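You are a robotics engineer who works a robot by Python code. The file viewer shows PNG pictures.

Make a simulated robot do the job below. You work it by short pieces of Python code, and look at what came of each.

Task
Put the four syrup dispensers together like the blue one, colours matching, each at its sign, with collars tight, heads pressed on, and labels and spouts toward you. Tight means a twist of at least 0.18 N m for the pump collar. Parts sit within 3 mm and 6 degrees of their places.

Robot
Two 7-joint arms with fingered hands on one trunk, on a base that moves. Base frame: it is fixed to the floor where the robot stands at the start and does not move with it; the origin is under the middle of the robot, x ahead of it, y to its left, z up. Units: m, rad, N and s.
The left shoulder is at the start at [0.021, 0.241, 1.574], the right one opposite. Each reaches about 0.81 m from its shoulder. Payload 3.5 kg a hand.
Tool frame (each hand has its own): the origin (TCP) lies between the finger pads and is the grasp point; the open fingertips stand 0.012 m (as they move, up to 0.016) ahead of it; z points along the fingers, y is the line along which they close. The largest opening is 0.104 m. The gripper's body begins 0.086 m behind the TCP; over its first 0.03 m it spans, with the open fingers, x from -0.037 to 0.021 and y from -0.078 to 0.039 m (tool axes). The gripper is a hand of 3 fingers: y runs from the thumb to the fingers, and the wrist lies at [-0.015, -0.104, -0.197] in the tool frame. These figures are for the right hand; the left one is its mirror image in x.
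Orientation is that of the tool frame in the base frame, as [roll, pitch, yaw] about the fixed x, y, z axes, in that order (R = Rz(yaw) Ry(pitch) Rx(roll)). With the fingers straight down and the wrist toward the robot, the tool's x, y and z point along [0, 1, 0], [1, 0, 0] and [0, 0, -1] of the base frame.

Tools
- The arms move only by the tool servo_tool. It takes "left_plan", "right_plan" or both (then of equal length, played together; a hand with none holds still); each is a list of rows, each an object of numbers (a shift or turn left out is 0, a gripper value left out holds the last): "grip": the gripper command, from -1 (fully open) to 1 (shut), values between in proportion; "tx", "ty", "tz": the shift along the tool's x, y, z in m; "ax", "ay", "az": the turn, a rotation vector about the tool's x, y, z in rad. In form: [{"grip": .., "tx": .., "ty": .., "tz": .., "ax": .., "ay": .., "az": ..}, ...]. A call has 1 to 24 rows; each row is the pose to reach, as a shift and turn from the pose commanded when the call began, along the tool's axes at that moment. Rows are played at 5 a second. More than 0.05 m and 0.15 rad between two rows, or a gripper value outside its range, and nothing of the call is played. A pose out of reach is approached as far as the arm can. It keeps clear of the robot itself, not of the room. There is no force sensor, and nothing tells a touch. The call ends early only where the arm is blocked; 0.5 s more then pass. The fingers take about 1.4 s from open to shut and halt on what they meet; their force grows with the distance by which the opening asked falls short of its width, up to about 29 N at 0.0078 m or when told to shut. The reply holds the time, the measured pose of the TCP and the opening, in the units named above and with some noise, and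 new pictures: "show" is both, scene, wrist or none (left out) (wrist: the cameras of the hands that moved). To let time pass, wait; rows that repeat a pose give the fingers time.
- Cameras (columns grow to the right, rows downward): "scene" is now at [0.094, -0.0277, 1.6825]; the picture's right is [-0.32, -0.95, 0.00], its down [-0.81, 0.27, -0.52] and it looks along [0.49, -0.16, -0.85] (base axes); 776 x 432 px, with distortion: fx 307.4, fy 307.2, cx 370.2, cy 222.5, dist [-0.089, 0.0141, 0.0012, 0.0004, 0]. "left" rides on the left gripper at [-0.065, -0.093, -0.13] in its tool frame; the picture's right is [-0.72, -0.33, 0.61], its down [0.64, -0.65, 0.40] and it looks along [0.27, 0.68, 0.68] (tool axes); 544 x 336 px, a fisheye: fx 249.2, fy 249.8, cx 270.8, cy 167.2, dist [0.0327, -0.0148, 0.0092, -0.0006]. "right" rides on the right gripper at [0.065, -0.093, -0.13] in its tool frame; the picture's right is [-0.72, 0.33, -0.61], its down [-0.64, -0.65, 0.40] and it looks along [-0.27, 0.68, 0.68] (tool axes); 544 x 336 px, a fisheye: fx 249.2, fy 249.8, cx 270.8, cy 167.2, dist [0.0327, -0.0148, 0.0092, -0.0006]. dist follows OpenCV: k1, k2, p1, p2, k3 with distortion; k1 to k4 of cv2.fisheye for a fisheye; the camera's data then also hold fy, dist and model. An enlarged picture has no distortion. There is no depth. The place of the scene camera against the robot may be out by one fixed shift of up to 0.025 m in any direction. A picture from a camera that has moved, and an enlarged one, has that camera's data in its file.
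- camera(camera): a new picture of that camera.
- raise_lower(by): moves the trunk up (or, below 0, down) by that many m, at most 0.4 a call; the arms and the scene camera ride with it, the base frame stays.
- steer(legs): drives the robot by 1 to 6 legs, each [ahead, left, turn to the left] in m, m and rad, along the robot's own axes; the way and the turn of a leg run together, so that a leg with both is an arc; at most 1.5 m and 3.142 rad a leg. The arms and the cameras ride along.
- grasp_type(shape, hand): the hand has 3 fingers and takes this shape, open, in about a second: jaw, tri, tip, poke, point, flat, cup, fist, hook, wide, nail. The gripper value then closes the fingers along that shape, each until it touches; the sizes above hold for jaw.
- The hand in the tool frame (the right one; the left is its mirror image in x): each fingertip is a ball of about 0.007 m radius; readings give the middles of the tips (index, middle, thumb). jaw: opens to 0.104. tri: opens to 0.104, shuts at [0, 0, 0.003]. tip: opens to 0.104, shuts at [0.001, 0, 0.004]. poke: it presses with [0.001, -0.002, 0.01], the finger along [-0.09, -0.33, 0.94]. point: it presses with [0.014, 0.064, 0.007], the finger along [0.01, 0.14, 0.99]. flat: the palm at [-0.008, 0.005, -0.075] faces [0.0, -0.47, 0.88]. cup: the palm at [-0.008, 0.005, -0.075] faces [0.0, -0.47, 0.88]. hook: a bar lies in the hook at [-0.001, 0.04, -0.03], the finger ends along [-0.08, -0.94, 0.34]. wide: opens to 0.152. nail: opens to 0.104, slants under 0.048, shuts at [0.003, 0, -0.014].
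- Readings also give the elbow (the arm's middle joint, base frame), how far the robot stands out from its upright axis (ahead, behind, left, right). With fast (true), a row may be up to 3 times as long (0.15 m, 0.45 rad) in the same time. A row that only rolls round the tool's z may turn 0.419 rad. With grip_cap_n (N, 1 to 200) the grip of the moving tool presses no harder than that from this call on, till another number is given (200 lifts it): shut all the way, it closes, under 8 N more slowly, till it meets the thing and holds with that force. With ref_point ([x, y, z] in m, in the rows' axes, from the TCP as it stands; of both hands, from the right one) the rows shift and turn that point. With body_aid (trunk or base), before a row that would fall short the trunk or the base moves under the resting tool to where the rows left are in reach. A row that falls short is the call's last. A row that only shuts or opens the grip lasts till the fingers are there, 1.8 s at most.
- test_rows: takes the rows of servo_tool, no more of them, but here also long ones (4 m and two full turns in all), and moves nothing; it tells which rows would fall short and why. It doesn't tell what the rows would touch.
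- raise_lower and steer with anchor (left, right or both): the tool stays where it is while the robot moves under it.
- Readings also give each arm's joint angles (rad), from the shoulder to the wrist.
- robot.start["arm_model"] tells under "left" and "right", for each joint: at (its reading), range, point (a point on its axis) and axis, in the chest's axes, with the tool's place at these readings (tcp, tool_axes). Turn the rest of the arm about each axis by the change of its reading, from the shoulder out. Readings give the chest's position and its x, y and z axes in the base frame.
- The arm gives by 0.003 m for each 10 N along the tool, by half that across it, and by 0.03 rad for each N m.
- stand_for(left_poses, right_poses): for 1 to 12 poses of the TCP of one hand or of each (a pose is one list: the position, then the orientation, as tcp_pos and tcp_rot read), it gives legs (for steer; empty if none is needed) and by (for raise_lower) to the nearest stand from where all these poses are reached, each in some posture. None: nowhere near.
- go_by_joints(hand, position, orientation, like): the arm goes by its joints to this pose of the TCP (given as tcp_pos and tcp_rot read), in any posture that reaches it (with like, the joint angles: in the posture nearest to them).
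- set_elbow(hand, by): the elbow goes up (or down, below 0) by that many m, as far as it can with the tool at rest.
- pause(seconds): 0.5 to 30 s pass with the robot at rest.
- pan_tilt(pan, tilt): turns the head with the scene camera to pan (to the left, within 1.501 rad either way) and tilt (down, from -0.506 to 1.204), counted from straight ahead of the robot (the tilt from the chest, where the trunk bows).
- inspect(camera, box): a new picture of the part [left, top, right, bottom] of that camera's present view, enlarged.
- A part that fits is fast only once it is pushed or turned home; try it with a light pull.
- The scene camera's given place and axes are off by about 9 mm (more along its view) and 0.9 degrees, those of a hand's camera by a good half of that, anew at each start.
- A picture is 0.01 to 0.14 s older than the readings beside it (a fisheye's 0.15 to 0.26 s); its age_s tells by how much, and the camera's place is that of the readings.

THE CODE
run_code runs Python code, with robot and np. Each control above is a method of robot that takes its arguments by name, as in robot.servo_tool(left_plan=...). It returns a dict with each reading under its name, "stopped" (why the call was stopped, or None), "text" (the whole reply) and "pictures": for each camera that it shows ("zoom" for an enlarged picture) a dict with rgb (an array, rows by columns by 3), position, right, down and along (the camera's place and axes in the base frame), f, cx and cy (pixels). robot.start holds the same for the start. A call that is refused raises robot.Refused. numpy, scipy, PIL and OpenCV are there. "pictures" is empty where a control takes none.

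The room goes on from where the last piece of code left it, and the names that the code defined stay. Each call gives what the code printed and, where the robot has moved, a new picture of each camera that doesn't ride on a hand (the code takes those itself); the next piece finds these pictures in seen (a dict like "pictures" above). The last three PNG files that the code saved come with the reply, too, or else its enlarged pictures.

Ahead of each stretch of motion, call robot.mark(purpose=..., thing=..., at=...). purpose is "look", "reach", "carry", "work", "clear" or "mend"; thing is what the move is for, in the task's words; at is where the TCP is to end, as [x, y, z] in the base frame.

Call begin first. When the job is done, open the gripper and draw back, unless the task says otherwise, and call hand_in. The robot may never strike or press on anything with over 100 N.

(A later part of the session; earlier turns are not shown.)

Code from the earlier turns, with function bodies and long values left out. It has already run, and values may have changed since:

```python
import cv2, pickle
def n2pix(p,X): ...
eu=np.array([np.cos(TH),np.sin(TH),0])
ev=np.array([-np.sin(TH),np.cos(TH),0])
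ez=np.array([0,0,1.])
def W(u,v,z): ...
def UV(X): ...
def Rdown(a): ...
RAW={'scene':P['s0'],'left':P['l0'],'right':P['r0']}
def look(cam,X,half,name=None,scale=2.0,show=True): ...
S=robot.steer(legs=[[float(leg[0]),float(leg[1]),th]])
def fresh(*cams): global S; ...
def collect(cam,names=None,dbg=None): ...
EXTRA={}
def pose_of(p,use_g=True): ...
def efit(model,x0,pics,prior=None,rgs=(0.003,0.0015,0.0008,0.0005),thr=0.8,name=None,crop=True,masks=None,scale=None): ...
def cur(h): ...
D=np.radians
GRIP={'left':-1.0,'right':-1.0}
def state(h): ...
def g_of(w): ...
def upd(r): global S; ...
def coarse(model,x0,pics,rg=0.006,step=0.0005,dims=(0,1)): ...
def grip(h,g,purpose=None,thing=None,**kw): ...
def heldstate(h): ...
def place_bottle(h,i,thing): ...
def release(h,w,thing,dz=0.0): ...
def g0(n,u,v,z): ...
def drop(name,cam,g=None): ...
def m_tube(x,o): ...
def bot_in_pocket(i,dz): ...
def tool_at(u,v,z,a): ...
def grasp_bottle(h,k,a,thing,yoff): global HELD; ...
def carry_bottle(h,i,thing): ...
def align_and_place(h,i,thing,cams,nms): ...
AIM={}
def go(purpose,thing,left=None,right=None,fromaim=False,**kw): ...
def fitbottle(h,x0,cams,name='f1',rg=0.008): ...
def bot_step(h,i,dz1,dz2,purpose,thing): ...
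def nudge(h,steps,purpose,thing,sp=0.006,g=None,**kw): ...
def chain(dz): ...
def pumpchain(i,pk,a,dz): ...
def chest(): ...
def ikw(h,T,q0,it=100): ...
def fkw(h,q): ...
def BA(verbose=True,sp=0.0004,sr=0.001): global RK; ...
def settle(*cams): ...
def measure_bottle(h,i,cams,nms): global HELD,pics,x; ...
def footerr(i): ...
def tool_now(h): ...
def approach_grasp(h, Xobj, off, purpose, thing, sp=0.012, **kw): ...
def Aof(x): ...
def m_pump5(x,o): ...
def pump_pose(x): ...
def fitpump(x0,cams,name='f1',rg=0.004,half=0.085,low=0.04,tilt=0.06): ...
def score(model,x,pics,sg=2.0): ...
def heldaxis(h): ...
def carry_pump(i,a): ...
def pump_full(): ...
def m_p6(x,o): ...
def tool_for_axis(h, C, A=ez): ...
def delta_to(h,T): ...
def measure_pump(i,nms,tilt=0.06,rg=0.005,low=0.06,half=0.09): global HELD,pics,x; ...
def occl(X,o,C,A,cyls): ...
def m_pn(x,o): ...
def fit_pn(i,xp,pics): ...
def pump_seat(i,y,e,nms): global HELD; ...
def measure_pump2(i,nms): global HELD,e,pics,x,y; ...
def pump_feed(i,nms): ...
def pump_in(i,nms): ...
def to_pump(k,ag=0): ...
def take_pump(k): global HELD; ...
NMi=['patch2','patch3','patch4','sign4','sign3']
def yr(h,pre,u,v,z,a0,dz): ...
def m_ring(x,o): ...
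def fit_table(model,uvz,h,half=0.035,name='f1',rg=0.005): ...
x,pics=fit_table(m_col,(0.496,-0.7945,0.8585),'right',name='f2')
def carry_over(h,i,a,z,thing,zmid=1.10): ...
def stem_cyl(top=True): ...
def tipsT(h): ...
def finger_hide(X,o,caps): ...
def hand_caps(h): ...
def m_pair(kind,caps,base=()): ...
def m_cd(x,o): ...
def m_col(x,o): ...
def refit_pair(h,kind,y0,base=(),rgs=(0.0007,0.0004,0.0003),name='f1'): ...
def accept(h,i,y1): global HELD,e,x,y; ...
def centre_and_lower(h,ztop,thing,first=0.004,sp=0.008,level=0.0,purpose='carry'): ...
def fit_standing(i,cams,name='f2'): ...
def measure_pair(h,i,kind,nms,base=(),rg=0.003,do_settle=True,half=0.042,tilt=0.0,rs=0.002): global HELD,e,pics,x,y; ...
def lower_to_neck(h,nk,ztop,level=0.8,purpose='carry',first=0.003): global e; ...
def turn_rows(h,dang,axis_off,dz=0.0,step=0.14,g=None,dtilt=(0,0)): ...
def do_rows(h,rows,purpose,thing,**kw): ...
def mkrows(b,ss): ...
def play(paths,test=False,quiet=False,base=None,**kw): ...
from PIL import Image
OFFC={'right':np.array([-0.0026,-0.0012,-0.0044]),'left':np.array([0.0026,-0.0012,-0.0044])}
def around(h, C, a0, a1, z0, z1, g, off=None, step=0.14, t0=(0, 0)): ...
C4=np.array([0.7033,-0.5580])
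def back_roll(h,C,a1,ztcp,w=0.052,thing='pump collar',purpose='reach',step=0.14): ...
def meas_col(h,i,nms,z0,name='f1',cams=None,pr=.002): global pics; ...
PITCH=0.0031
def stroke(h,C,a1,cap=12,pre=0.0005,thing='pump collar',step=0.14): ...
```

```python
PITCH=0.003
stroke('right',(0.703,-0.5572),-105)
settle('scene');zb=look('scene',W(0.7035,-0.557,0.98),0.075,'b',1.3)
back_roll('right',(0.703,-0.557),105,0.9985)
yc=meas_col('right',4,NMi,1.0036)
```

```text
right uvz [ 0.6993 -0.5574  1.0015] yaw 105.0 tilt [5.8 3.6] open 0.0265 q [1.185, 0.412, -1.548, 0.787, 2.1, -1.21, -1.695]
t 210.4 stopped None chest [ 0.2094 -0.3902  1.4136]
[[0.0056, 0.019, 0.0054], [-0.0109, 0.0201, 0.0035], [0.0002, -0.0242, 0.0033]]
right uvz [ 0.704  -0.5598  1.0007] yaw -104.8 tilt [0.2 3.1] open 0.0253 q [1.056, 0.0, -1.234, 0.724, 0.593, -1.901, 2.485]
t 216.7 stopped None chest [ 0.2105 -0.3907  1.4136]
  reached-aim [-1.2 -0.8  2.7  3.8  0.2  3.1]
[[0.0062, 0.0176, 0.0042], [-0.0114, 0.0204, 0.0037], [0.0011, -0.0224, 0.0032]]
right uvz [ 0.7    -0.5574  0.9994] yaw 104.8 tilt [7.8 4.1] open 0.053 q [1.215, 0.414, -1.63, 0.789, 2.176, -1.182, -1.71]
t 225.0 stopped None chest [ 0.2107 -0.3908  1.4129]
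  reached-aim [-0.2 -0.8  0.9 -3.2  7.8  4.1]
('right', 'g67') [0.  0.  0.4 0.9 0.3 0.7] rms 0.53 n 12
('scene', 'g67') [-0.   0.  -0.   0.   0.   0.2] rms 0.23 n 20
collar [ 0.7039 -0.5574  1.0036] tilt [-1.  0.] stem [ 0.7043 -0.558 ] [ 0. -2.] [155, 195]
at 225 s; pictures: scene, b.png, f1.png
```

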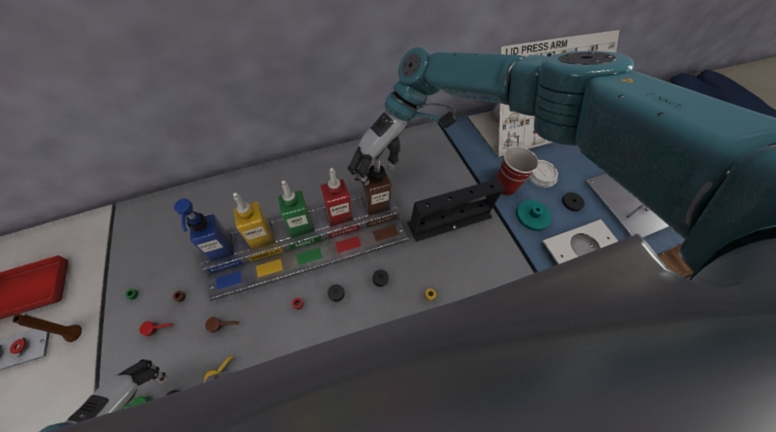

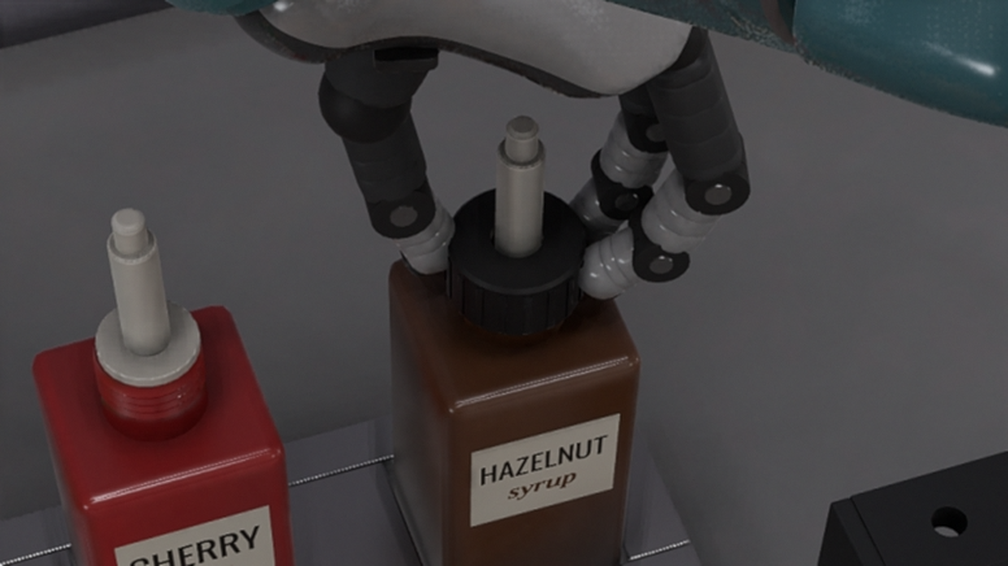

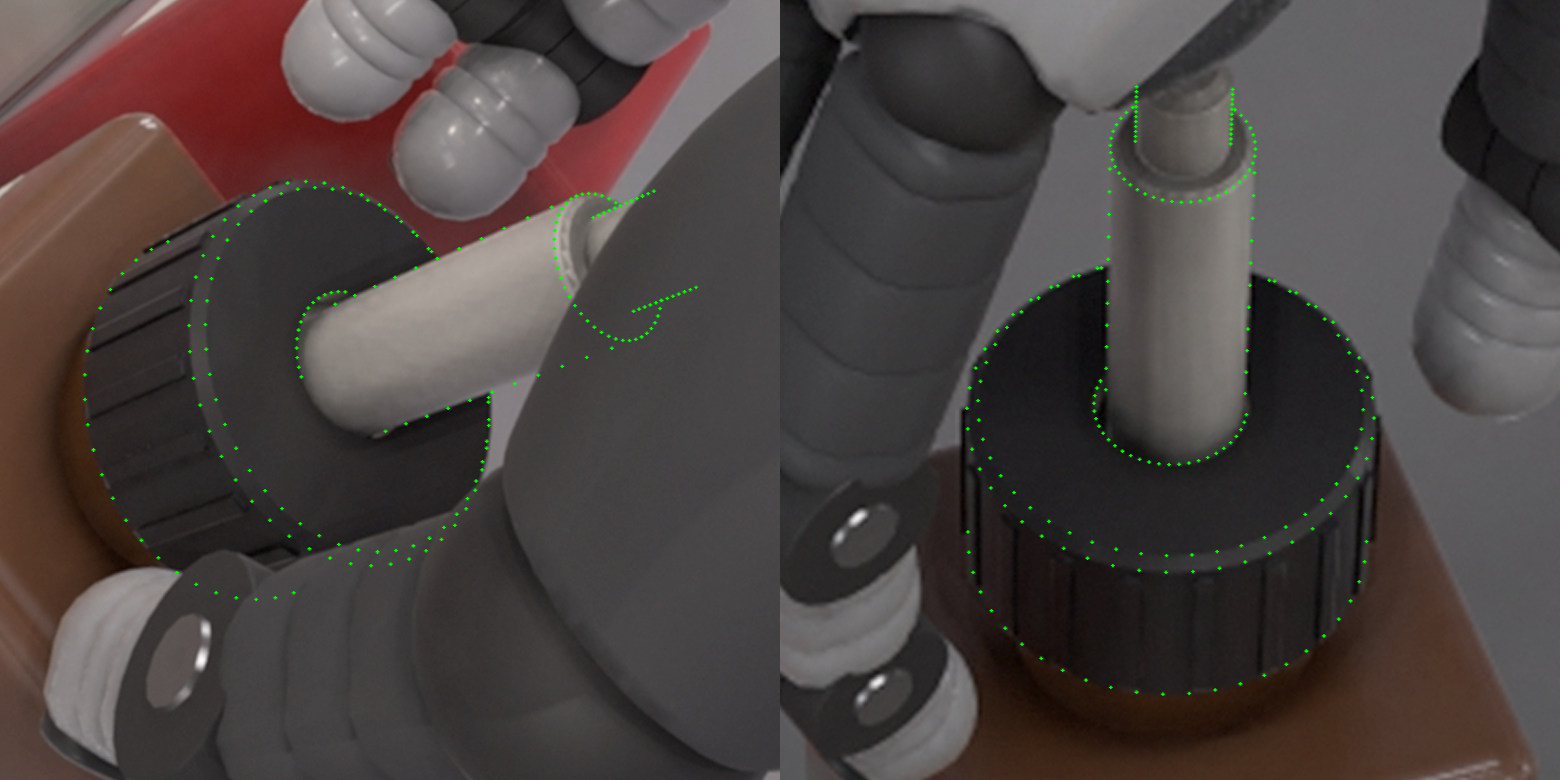

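```python
def ribs(cam,C,ztop,n=720,zs=(-0.004,-0.006,-0.008,-0.010,-0.012,-0.014)):
    # brightness round the collar's side, by table angle
    p=look(cam,W(C[0],C[1],ztop-0.008),0.026);o,R=pose_of(p);t=np.linspace(-np.pi,np.pi,n,endpoint=False);rows=[]
    for dz in zs:
        X=np.array([W(C[0]+0.018*np.cos(a),C[1]+0.018*np.sin(a),ztop+dz) for a in t]);uv=n2pix(p,(X-o)@R)
        im=p['rgb'].astype(np.float32).mean(2);rows.append(cv2.remap(im,uv[None,:,0].astype(np.float32),uv[None,:,1].astype(np.float32),cv2.INTER_LINEAR)[0])
    return t,np.array(rows),p
def bot_yaw(i,cams=('scene',)):
    return fit_standing(i,cams,name=None)
bot_yaw(4)
stroke('right',(0.7035,-0.5572),-20,cap=14)
settle('scene','right');zb=look('scene',W(0.7035,-0.557,0.98),0.075,'b',1.3);bot_yaw(4)
look('right',W(0.7035,-0.557,1.0),0.045,'c',1.3)
```

```text
bottle 4 neck [ 0.7041 -0.5574  0.9966] yaw -0.7 tilt [-1.  5.] [119]
right uvz [ 0.6999 -0.5575  0.9996] yaw 104.7 tilt [5.9 3.6] open 0.03 q [1.216, 0.414, -1.632, 0.791, 2.175, -1.18, -1.707]
t 227.2 stopped None chest [ 0.2108 -0.391   1.4129]
[[0.0067, 0.0182, 0.0038], [-0.0105, 0.0198, 0.0037], [-0.0004, -0.0261, 0.0031]]
right uvz [ 0.7057 -0.5556  0.9998] yaw -19.9 tilt [ 4.2 -3.2] open 0.0262 q [1.105, 0.545, -1.627, 1.618, 0.454, -1.297, 1.677]
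t 231.1 stopped None chest [ 0.2108 -0.3907  1.4134]
  reached-aim [ 0.2 -0.5  2.8  2.3  4.2 -3.2]
[[0.006, 0.0167, 0.0045], [-0.0105, 0.0198, 0.0037], [0.0005, -0.0239, 0.0028]]
bottle 4 neck [ 0.7022 -0.5586  0.9966] yaw -0.5 tilt [1. 0.] [127]
at 232 s; pictures: scene, b.png, c.png
```

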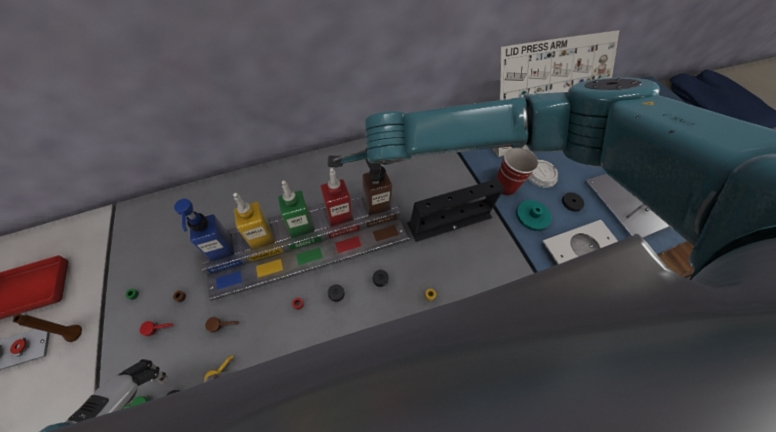

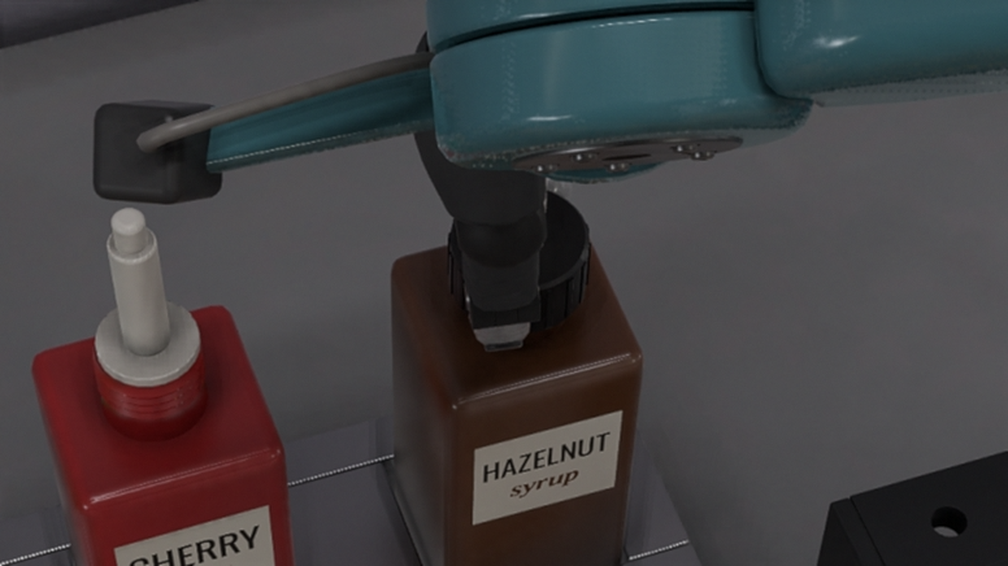

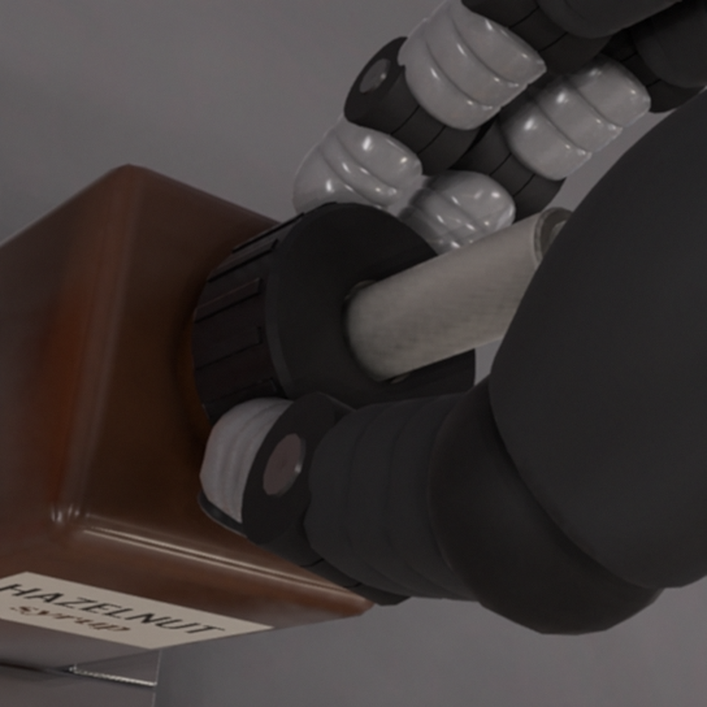

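```python
def turn_more(h,C,da,thing='pump collar',step=0.1,dz=0.0):
    A=AIM[h].copy();R_=turn_rows(h,D(da),np.array(C)-A[:2],dz,step=step)
    r=do_rows(h,R_,'work',thing);print(S[h+'_fingertips']);return r
def handview(h,half=0.03):
    X,R=tool_now(h);return look(h,X+R@np.array([OFFC[h][0],OFFC[h][1],0.004]),half)
def side(ims,name,hh=620):
    out=[cv2.resize(np.clip((i['rgb']/255.)**0.6*255,0,255).astype(np.uint8),(int(i['rgb'].shape[1]*hh/i['rgb'].shape[0]),hh),interpolation=cv2.INTER_CUBIC) for i in ims]
    Image.fromarray(np.hstack(out)).save(name+'.png')
v0=handview('right');s0=look('scene',W(0.7035,-0.557,0.985),0.045)
turn_more('right',(0.7035,-0.5572),-37)
settle('scene','right');v1=handview('right');s1=look('scene',W(0.7035,-0.557,0.985),0.045);bot_yaw(4)
side([v0,v1],'b');side([s0,s1],'c')
```

```text
right uvz [ 0.7066 -0.5567  0.9999] yaw -56.7 tilt [1.3 0.9] open 0.0258 q [1.068, 0.323, -1.517, 1.363, 0.538, -1.679, 2.084]
t 233.4 stopped None chest [ 0.2102 -0.3903  1.4135]
  reached-aim [0.2 0.  2.9 6.  1.3 0.9]
[[0.0072, 0.0155, 0.0032], [-0.0116, 0.0199, 0.0038], [-0.0036, -0.0237, 0.0028]]
bottle 4 neck [ 0.7017 -0.5588  0.9965] yaw -1.8 tilt [  9. -10.] [119]
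at 234 s; pictures: scene, b.png
```

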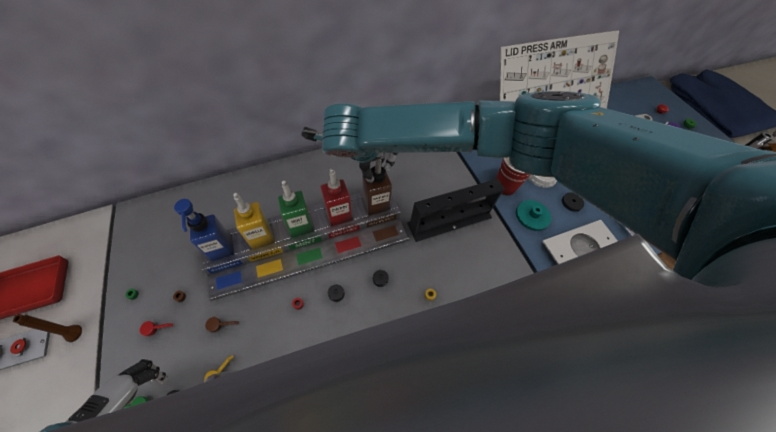

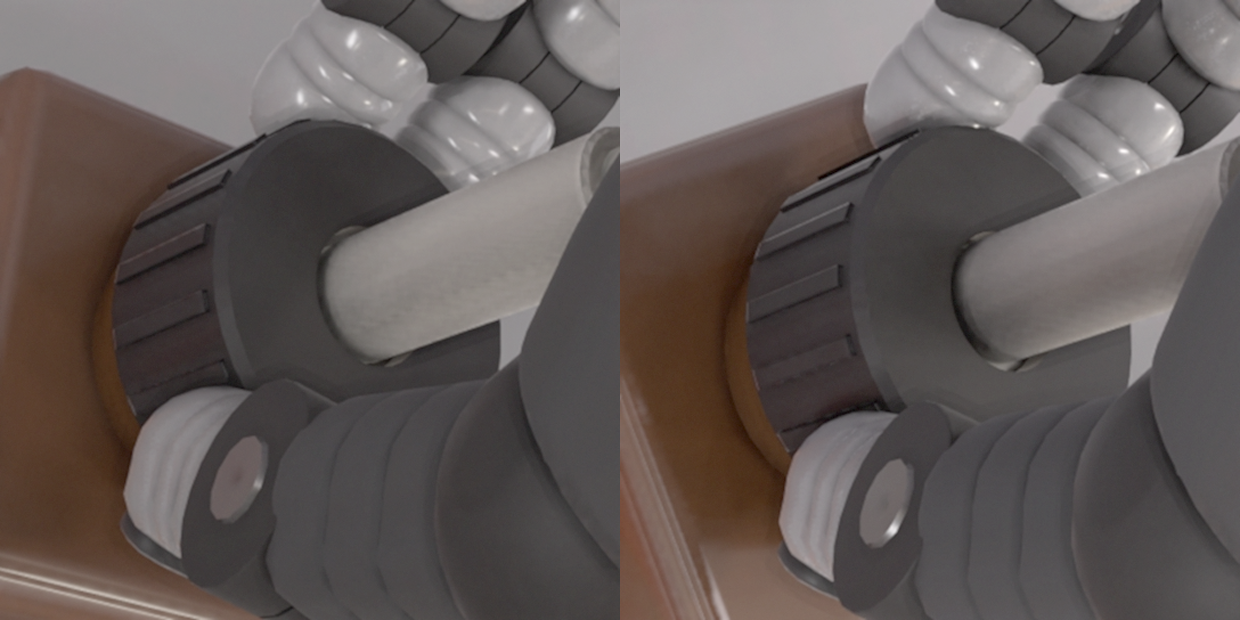

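View c.png

```text
The path c.png is not an absolute path, it should start with `/`. Maybe you meant /c.png?
```

```python
import os
print(os.getcwd(),[ (f,os.path.getmtime(f)) for f in ['b.png','c.png']])
side([s0,s1],'d')
def ribphase(cam,C,ztop,lo,hi,name=None):
    t,rows,p=ribs(cam,C,ztop);m=(np.degrees(t)>=lo)&(np.degrees(t)<=hi);return np.degrees(t[m]),rows[:,m]
```

```text
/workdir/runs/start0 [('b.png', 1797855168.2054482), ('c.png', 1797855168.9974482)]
at 234 s; pictures: none, as the robot has not moved
```

View /workdir/runs/start0/d.png

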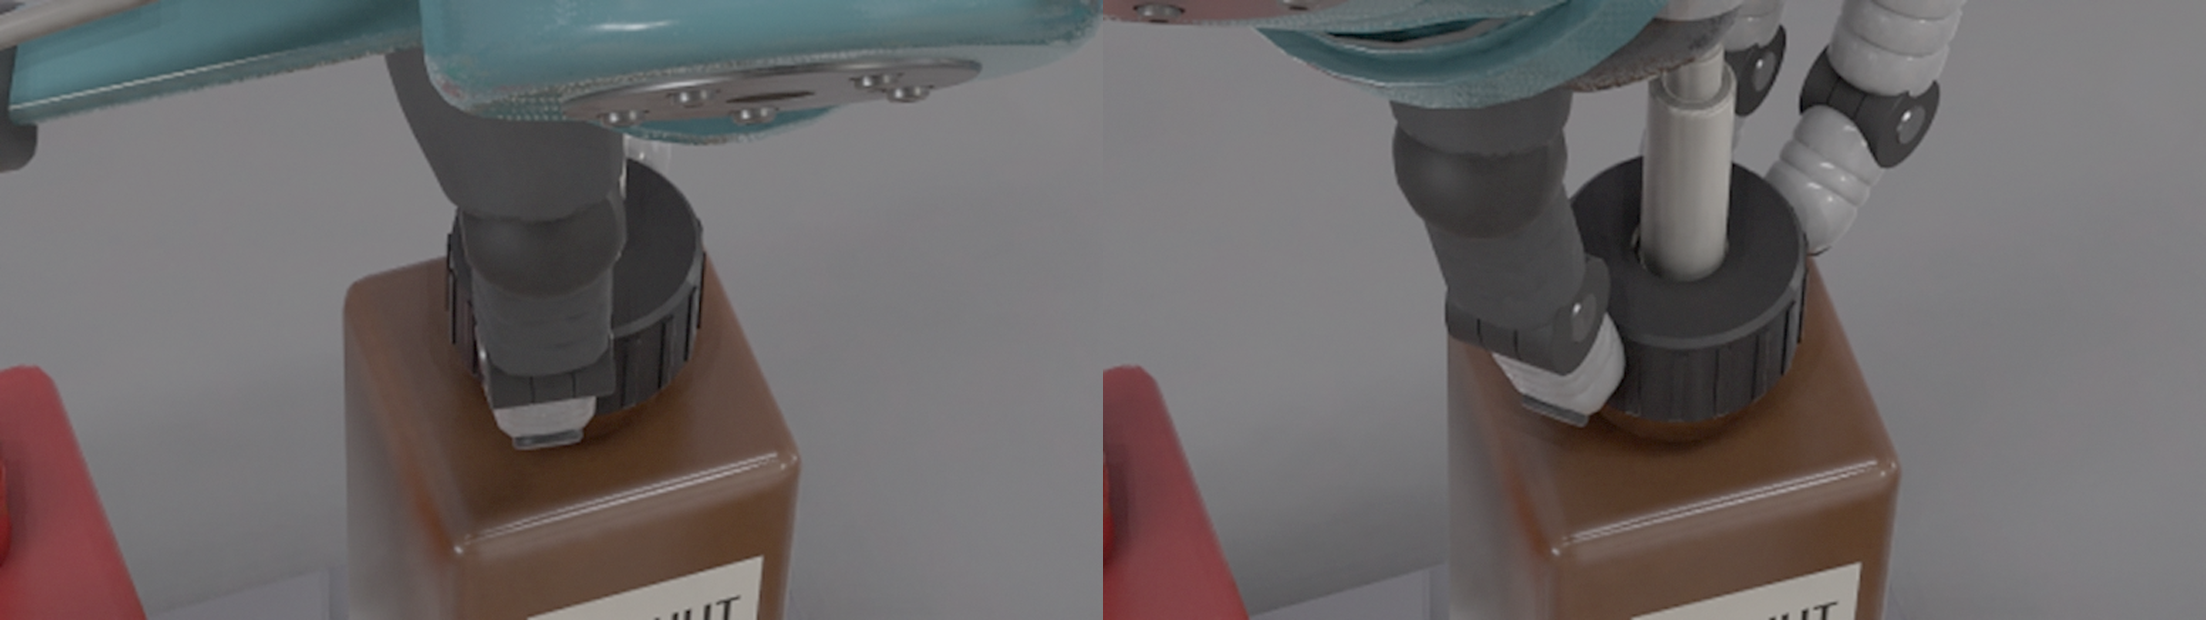

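```python
def unwrap(p,C,ztop,lo,hi,r=0.0182):
    o,R=pose_of(p);t=np.radians(np.arange(lo,hi,0.2));zz=np.arange(0,-0.018,-0.0002)
    X=W(C[0],C[1],ztop)+r*(np.cos(t)[None,:,None]*eu+np.sin(t)[None,:,None]*ev)+zz[:,None,None]*ez
    uv=n2pix(p,(X.reshape(-1,3)-o)@R).reshape(len(zz),len(t),2).astype(np.float32)
    im=cv2.remap(p['rgb'],uv[...,0],uv[...,1],cv2.INTER_CUBIC).astype(float);return np.clip(im*3,0,255).astype(np.uint8)
def crop2(ims,name,hh=620,wmax=780):
    out=[]
    for i in ims:
        a=np.clip((i['rgb']/255.)**0.6*255,0,255).astype(np.uint8);a=cv2.resize(a,(int(a.shape[1]*hh/a.shape[0]),hh),interpolation=cv2.INTER_CUBIC);k=max(0,(a.shape[1]-wmax)//2);out.append(a[:,k:k+wmax])
    Image.fromarray(np.hstack(out)).save(name+'.png')
sA=look('scene',W(0.7035,-0.557,0.995),0.03)
turn_more('right',(0.7035,-0.5572),-14,step=0.07)
settle('scene','right');v2=handview('right');sB=look('scene',W(0.7035,-0.557,0.995),0.03);bot_yaw(4)
crop2([v1,v2],'b');crop2([sA,sB],'c')
```

```text
right uvz [ 0.7059 -0.5575  0.999 ] yaw -71.0 tilt [ 2.5 -2.3] open 0.0254 q [1.047, 0.239, -1.442, 1.222, 0.564, -1.782, 2.22]
t 235.3 stopped None chest [ 0.2099 -0.3905  1.4134]
  reached-aim [-0.5 -0.   2.  -0.6  2.5 -2.3]
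[[0.0056, 0.0115, 0.0018], [-0.0116, 0.0179, 0.0033], [0.0065, -0.0197, 0.0021]]
bottle 4 neck [ 0.7035 -0.5575  0.9966] yaw 1.5 tilt [-11.  -9.] [53]
at 236 s; pictures: scene, b.png, c.png
```

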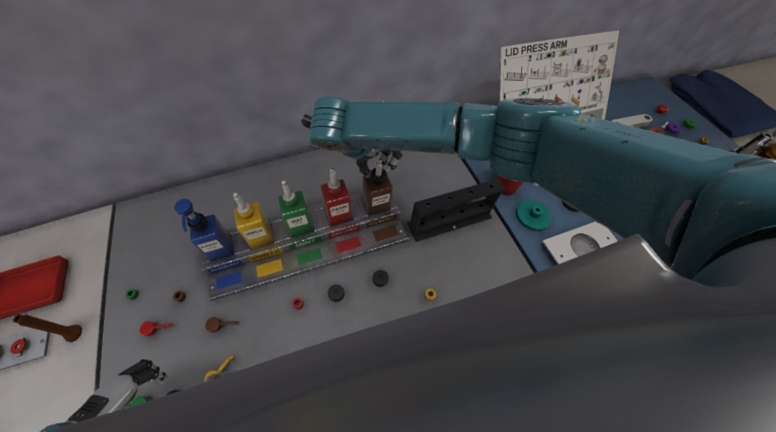

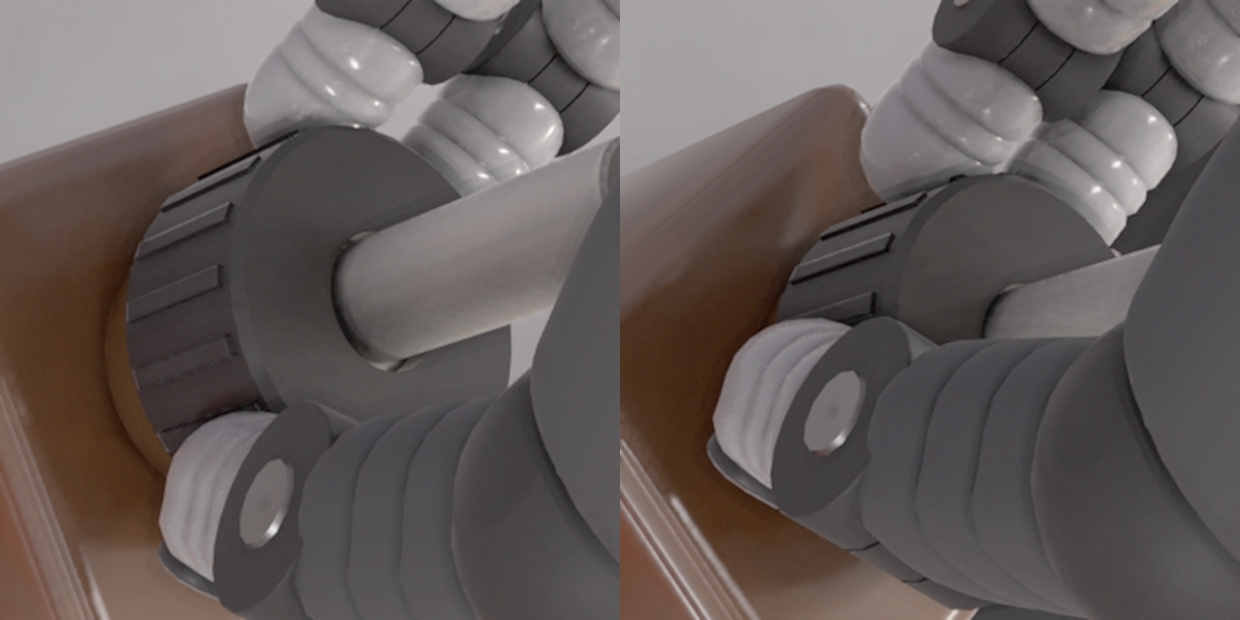

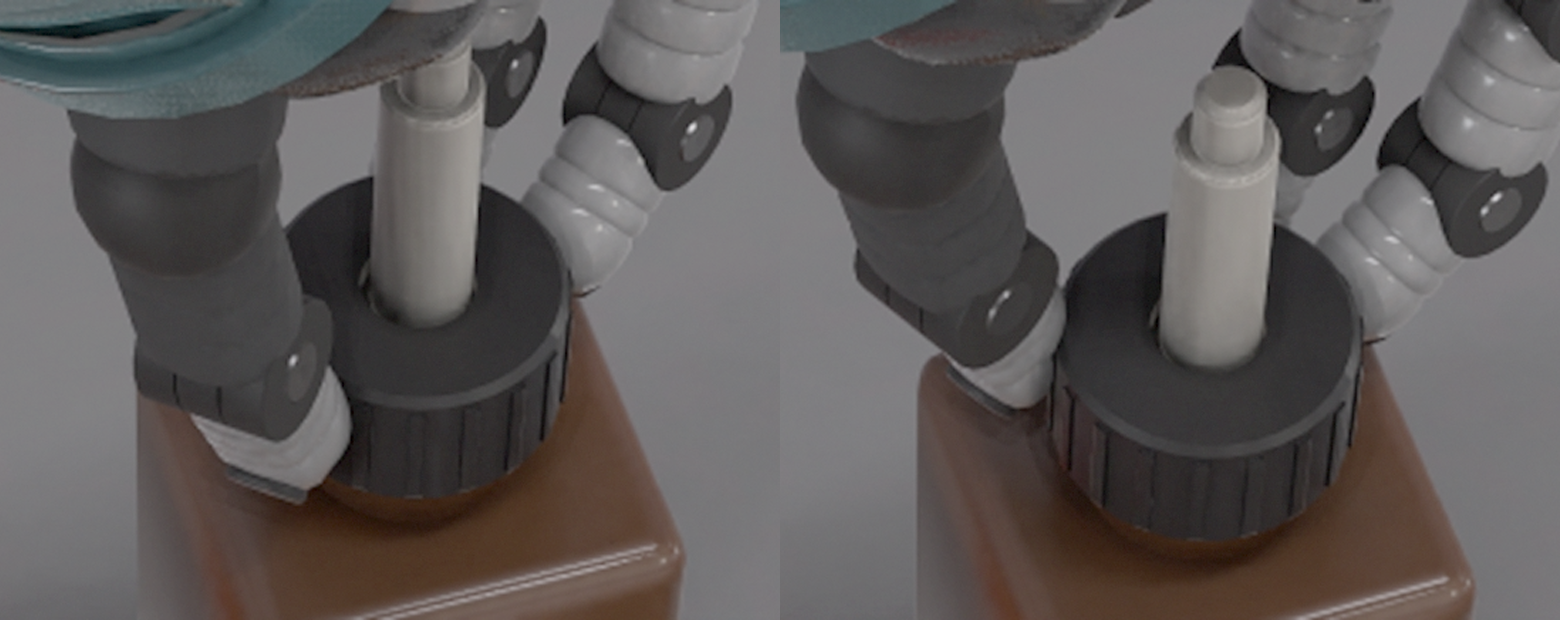

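```python
def avg_state(h,n=8):
    L=[];T=[]
    for k in range(n):
        r=robot.camera(camera=h)
        if h+'_tcp_pos' in r: upd(r)
        L.append(state(h));T.append(S[h+'_fingertips'])
    L=np.array(L);return L.mean(0),L.std(0),np.mean(T,0)
r=robot.camera(camera='right');print([k for k in r])
A=AIM['right'].copy();A[2]=0.9985
do_rows('right',np.array([np.r_[A,g_of(0.052)],np.r_[A,g_of(0.052)]]),'work','pump collar')
print(S['right_fingertips'])
yc=meas_col('right',4,NMi,1.0025);bot_yaw(4,('scene','right'))
```

```text
['stopped', 'text', 'taken', 'pictures']
right uvz [ 0.706  -0.5582  0.9994] yaw -71.0 tilt [ 4.1 -3.9] open 0.0303 q [1.047, 0.237, -1.442, 1.218, 0.564, -1.782, 2.218]
t 236.7 stopped None chest [ 0.21   -0.3905  1.4134]
  reached-aim [-0.3 -0.7  0.9 -0.6  4.1 -3.9]
[[0.0058, 0.0172, 0.0045], [-0.0123, 0.0235, 0.0045], [0.0053, -0.0255, 0.0031]]
('right', 'g71') [ 0.1 -0.4  0.4 -1.2  0.1  0.3] rms 0.75 n 4
('scene', 'g71') [ 0.  -0.  -0.  -0.  -0.   0.2] rms 0.23 n 20
collar [ 0.7044 -0.5566  1.0019] tilt [-5.  0.] stem [ 0.7045 -0.5572] [-4.  4.] [181, 187]
bottle 4 neck [ 0.7041 -0.5563  0.9967] yaw 0.0 tilt [-5. -1.] [121, 63]
at 237 s; pictures: scene, f1.png
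```

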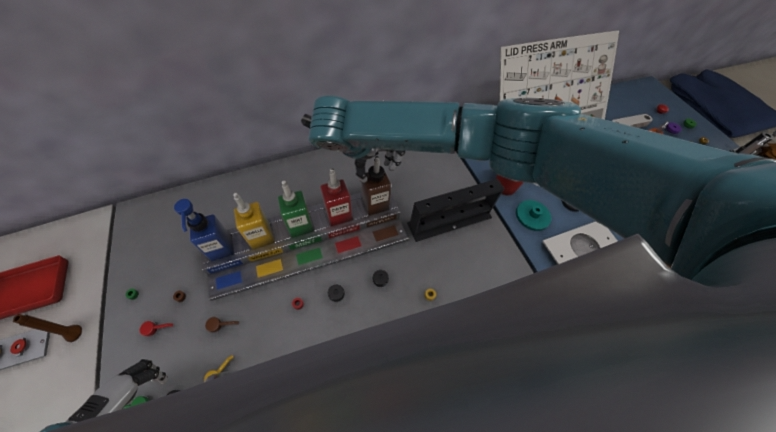

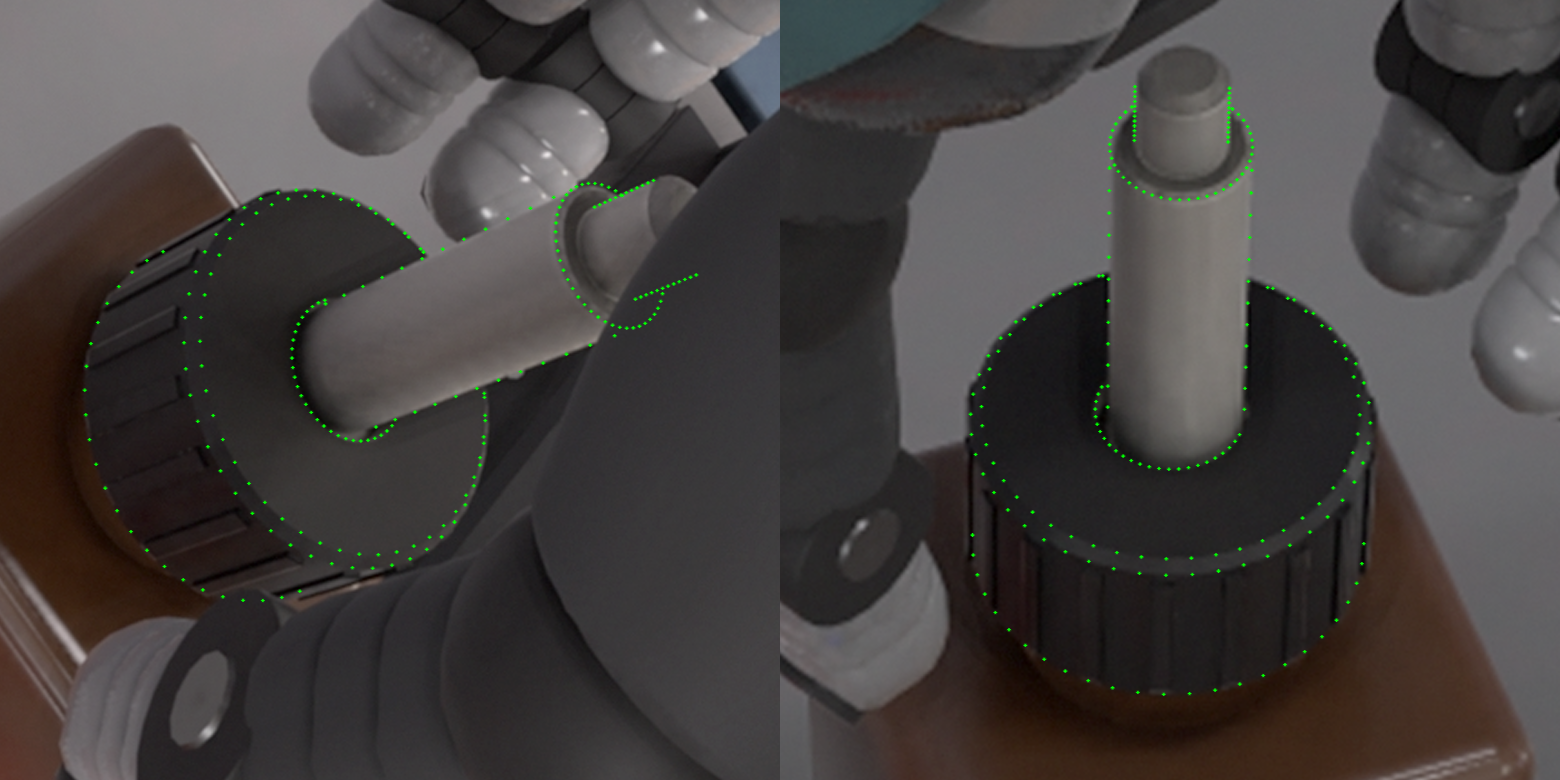

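```python
def lag(h,n=3):
    L=[state(h)];T=[S[h+'_fingertips']]
    for k in range(n):
        upd(robot.pause(seconds=0.5));L.append(state(h));T.append(S[h+'_fingertips'])
    L=np.array(L[1:]);print('lag',np.round((L.mean(0)-AIM[h])*1000,1),'sd',np.round(L.std(0)*1000,1),'tips',np.round(np.mean(T[1:],0)*1000,1).tolist());return L.mean(0)
C4=np.array([0.7044,-0.5566])
robot.mark(purpose='work',thing='pump collar',at=list(map(float,cur('right')[0])))
grip('right',1,grip_cap_n=22);lag('right',2);fresh('scene','right')
sA=look('scene',W(0.7035,-0.557,0.995),0.03);v0=handview('right')
turn_more('right',C4,-12,step=0.06);lag('right',2);fresh('scene','right')
sB=look('scene',W(0.7035,-0.557,0.995),0.03);v1=handview('right');bot_yaw(4)
crop2([v0,v1],'b');crop2([sA,sB],'c')
```

```text
right uvz [ 0.706  -0.5574  0.9997] yaw -71.0 tilt [ 4.1 -3.9] open 0.028 q [1.049, 0.239, -1.44, 1.222, 0.564, -1.785, 2.218]
t 238.7 stopped None chest [ 0.21   -0.3905  1.4134]
[[0.0061, 0.0193, 0.0044], [-0.0107, 0.0184, 0.0039], [-0.0003, -0.0246, 0.0034]]
lag [-0.6  0.   1.  -3.6  2.8 -3.3] sd [0.1 0.  0.  0.  0.  0. ] tips [[6.9, 18.0, 4.4], [-10.4, 17.8, 3.2], [-0.3, -24.6, 3.4]]
right uvz [ 0.7069 -0.5599  1.0003] yaw -82.8 tilt [ 5.1 -3.4] open 0.025 q [1.042, 0.162, -1.377, 1.073, 0.581, -1.843, 2.318]
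t 241.2 stopped None chest [ 0.2102 -0.3906  1.4134]
  reached-aim [ 0.7 -2.   1.8  3.8  5.1 -3.4]
[[0.0062, 0.0174, 0.004], [-0.0101, 0.0189, 0.0036], [-0.0029, -0.0247, 0.0027]]
lag [ 0.6 -2.   1.8  7.3  5.1 -3.9] sd [0.1 0.  0.  1.5 0.1 0.5] tips [[6.2, 17.4, 4.0], [-10.1, 18.9, 3.6], [-2.5, -24.6, 2.8]]
bottle 4 neck [ 0.7035 -0.5572  0.9965] yaw -2.2 tilt [-1.  4.] [112]
at 242 s; pictures: scene, b.png, c.png
```

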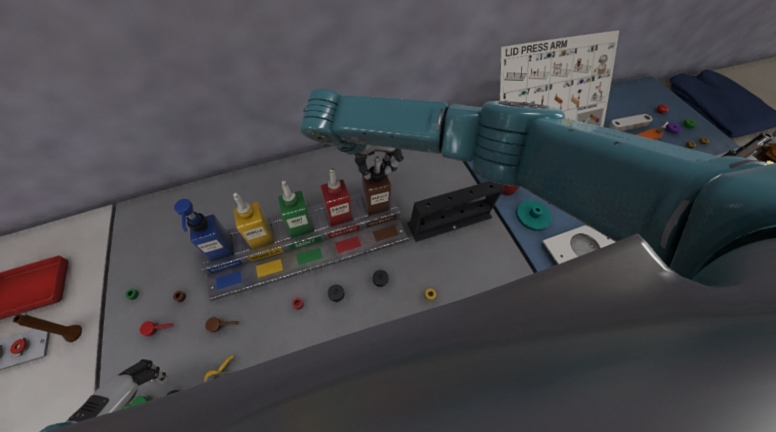

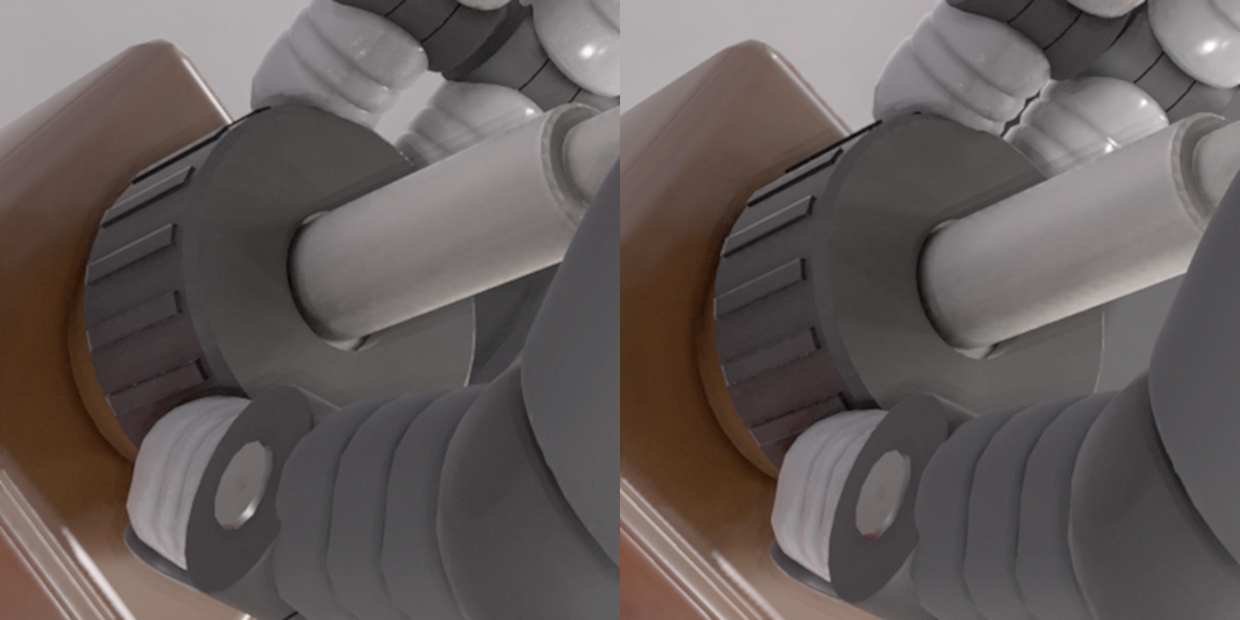

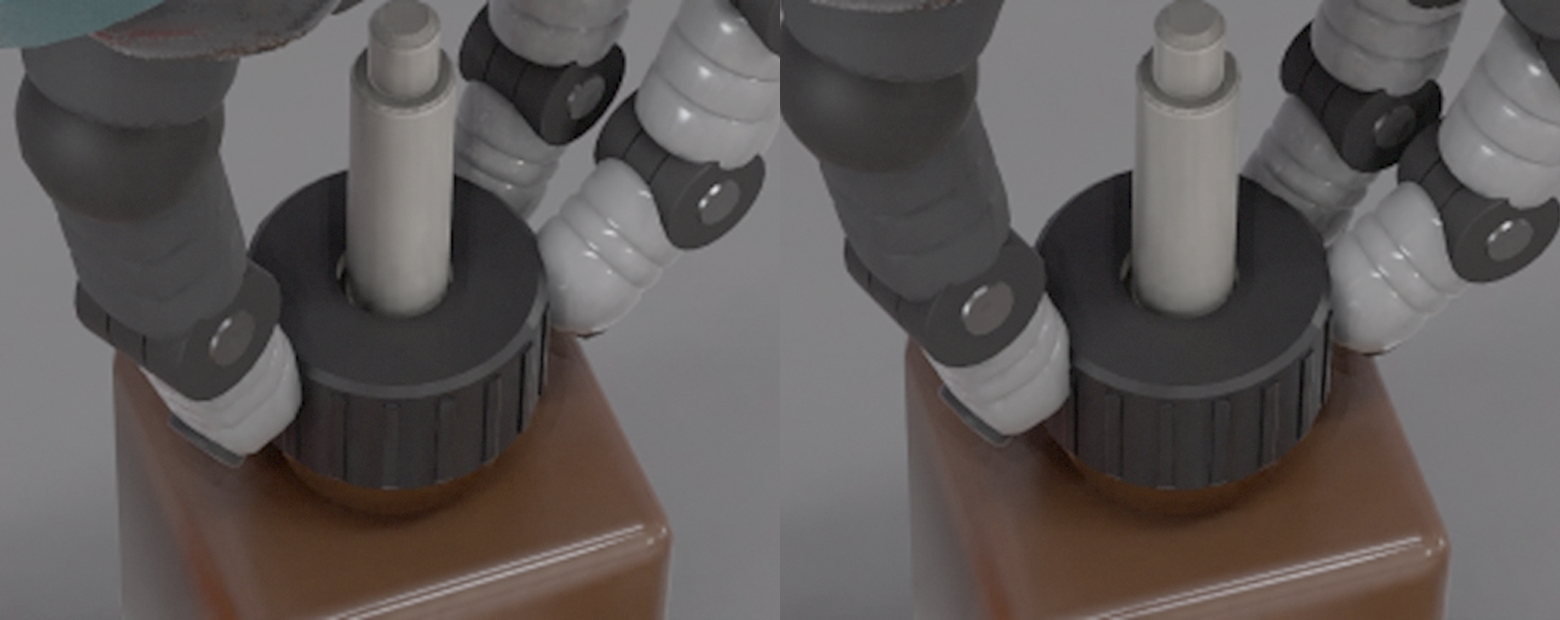

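```python
turn_more('right',C4,-6,step=0.05);lag('right',2);fresh('scene','right')
sC=look('scene',W(0.7035,-0.557,0.995),0.03);v2=handview('right');bot_yaw(4)
crop2([v1,v2],'b');crop2([sB,sC],'c')
```

```text
right uvz [ 0.7072 -0.5601  1.0003] yaw -88.6 tilt [ 3.7 -2.9] open 0.0242 q [1.044, 0.12, -1.344, 0.988, 0.59, -1.864, 2.363]
t 243.2 stopped None chest [ 0.2102 -0.3906  1.4134]
  reached-aim [ 1.3 -2.   1.8  7.6  3.7 -2.9]
[[0.0062, 0.0174, 0.004], [-0.011, 0.0182, 0.0046], [-0.0028, -0.024, 0.0032]]
lag [ 1.2 -1.9  1.7  7.6  3.7 -2.9] sd [0.1 0.  0.  0.  0.  0. ] tips [[6.2, 17.4, 4.0], [-12.6, 18.4, 3.6], [-2.5, -24.0, 2.8]]
bottle 4 neck [ 0.7035 -0.5571  0.9965] yaw -2.2 tilt [-1.  4.] [114]
at 244 s; pictures: scene, b.png, c.png
```

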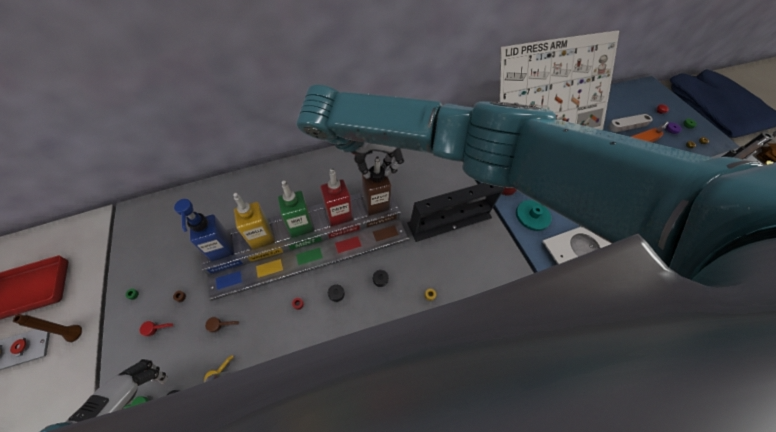

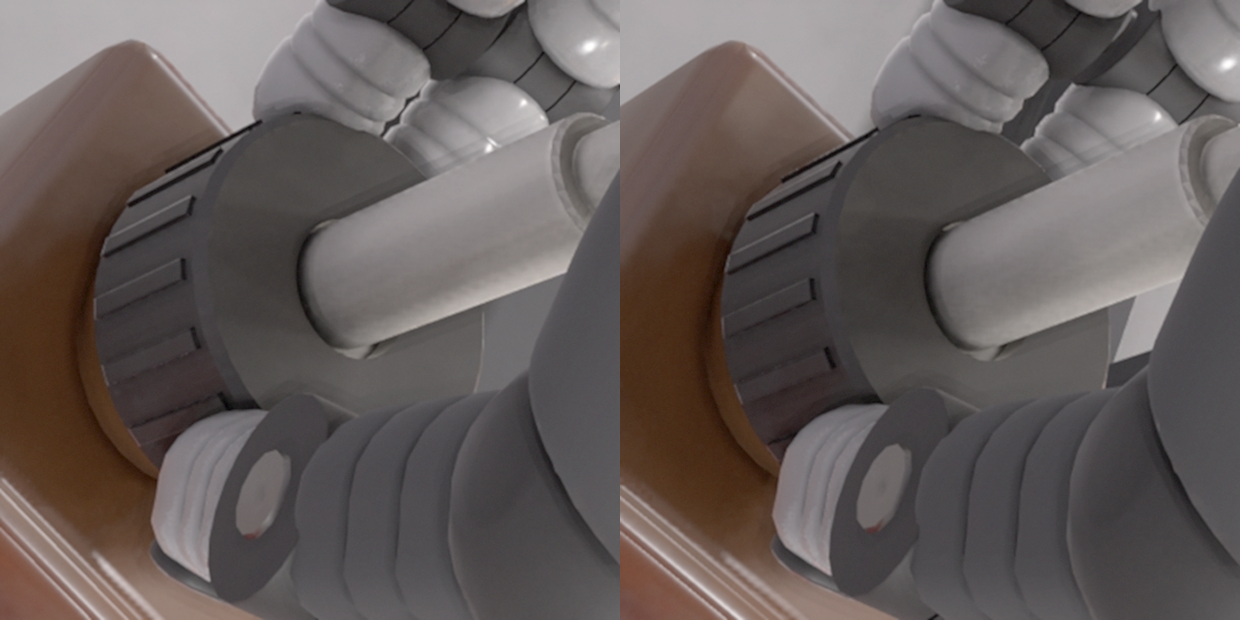

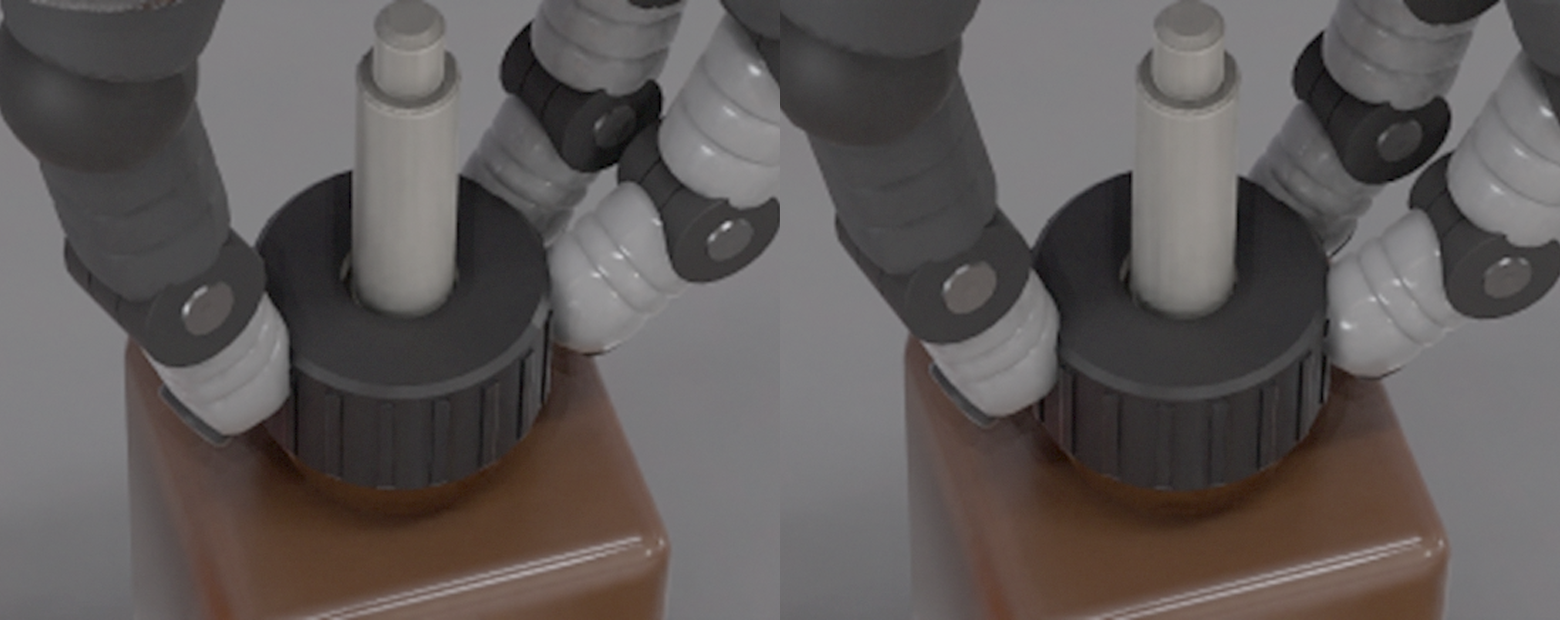

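```python
def flow_motion(pa,pb,zplane=0.8405):
    # small motion of a hand camera between two raw pictures, from texture on the table top
    ga=cv2.cvtColor(pa['rgb'],cv2.COLOR_RGB2GRAY);gb=cv2.cvtColor(pb['rgb'],cv2.COLOR_RGB2GRAY)
    pts=cv2.goodFeaturesToTrack(cv2.GaussianBlur(ga,(0,0),1),300,0.02,6);q,st,er=cv2.calcOpticalFlowPyrLK(ga,gb,pts,None,winSize=(15,15),maxLevel=2)
    return pts[st[:,0]==1,0],q[st[:,0]==1,0]
turn_more_=turn_more
robot.mark(purpose='work',thing='pump collar',at=list(map(float,cur('right')[0])))
A=AIM['right'].copy();R_=np.vstack([np.r_[A,1.0],turn_rows('right',D(-7),C4-A[:2],0,step=0.05)])
do_rows('right',R_,'work','pump collar',grip_cap_n=200);L1=lag('right',2);fresh('scene','right');pa=RAW['right'];qa=np.array(S['right_joint angles'])
sD=look('scene',W(0.7035,-0.557,0.995),0.03);v3=handview('right');bot_yaw(4)
crop2([v2,v3],'b');crop2([sC,sD],'c')
Image.fromarray(pa['rgb']).resize((1088,672)).save('a.png')
```

```text
right uvz [ 0.7067 -0.5587  1.0001] yaw -95.1 tilt [2.7 0.8] open 0.0217 q [1.049, 0.07, -1.306, 0.88, 0.6, -1.88, 2.41]
t 245.4 stopped None chest [ 0.2105 -0.3907  1.4134]
  reached-aim [ 0.9 -0.5  1.6 15.7  2.7  0.8]
lag [ 1.  -0.4  1.6 13.7  2.7  0.8] sd [0. 0. 0. 0. 0. 0.] tips [[4.7, 17.2, 3.4], [-12.2, 18.7, 4.0], [-2.2, -24.0, 2.4]]
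bottle 4 neck [ 0.7029 -0.5568  0.9965] yaw -2.2 tilt [-4. -0.] [110]
at 246 s; pictures: scene, b.png, c.png, a.png
```

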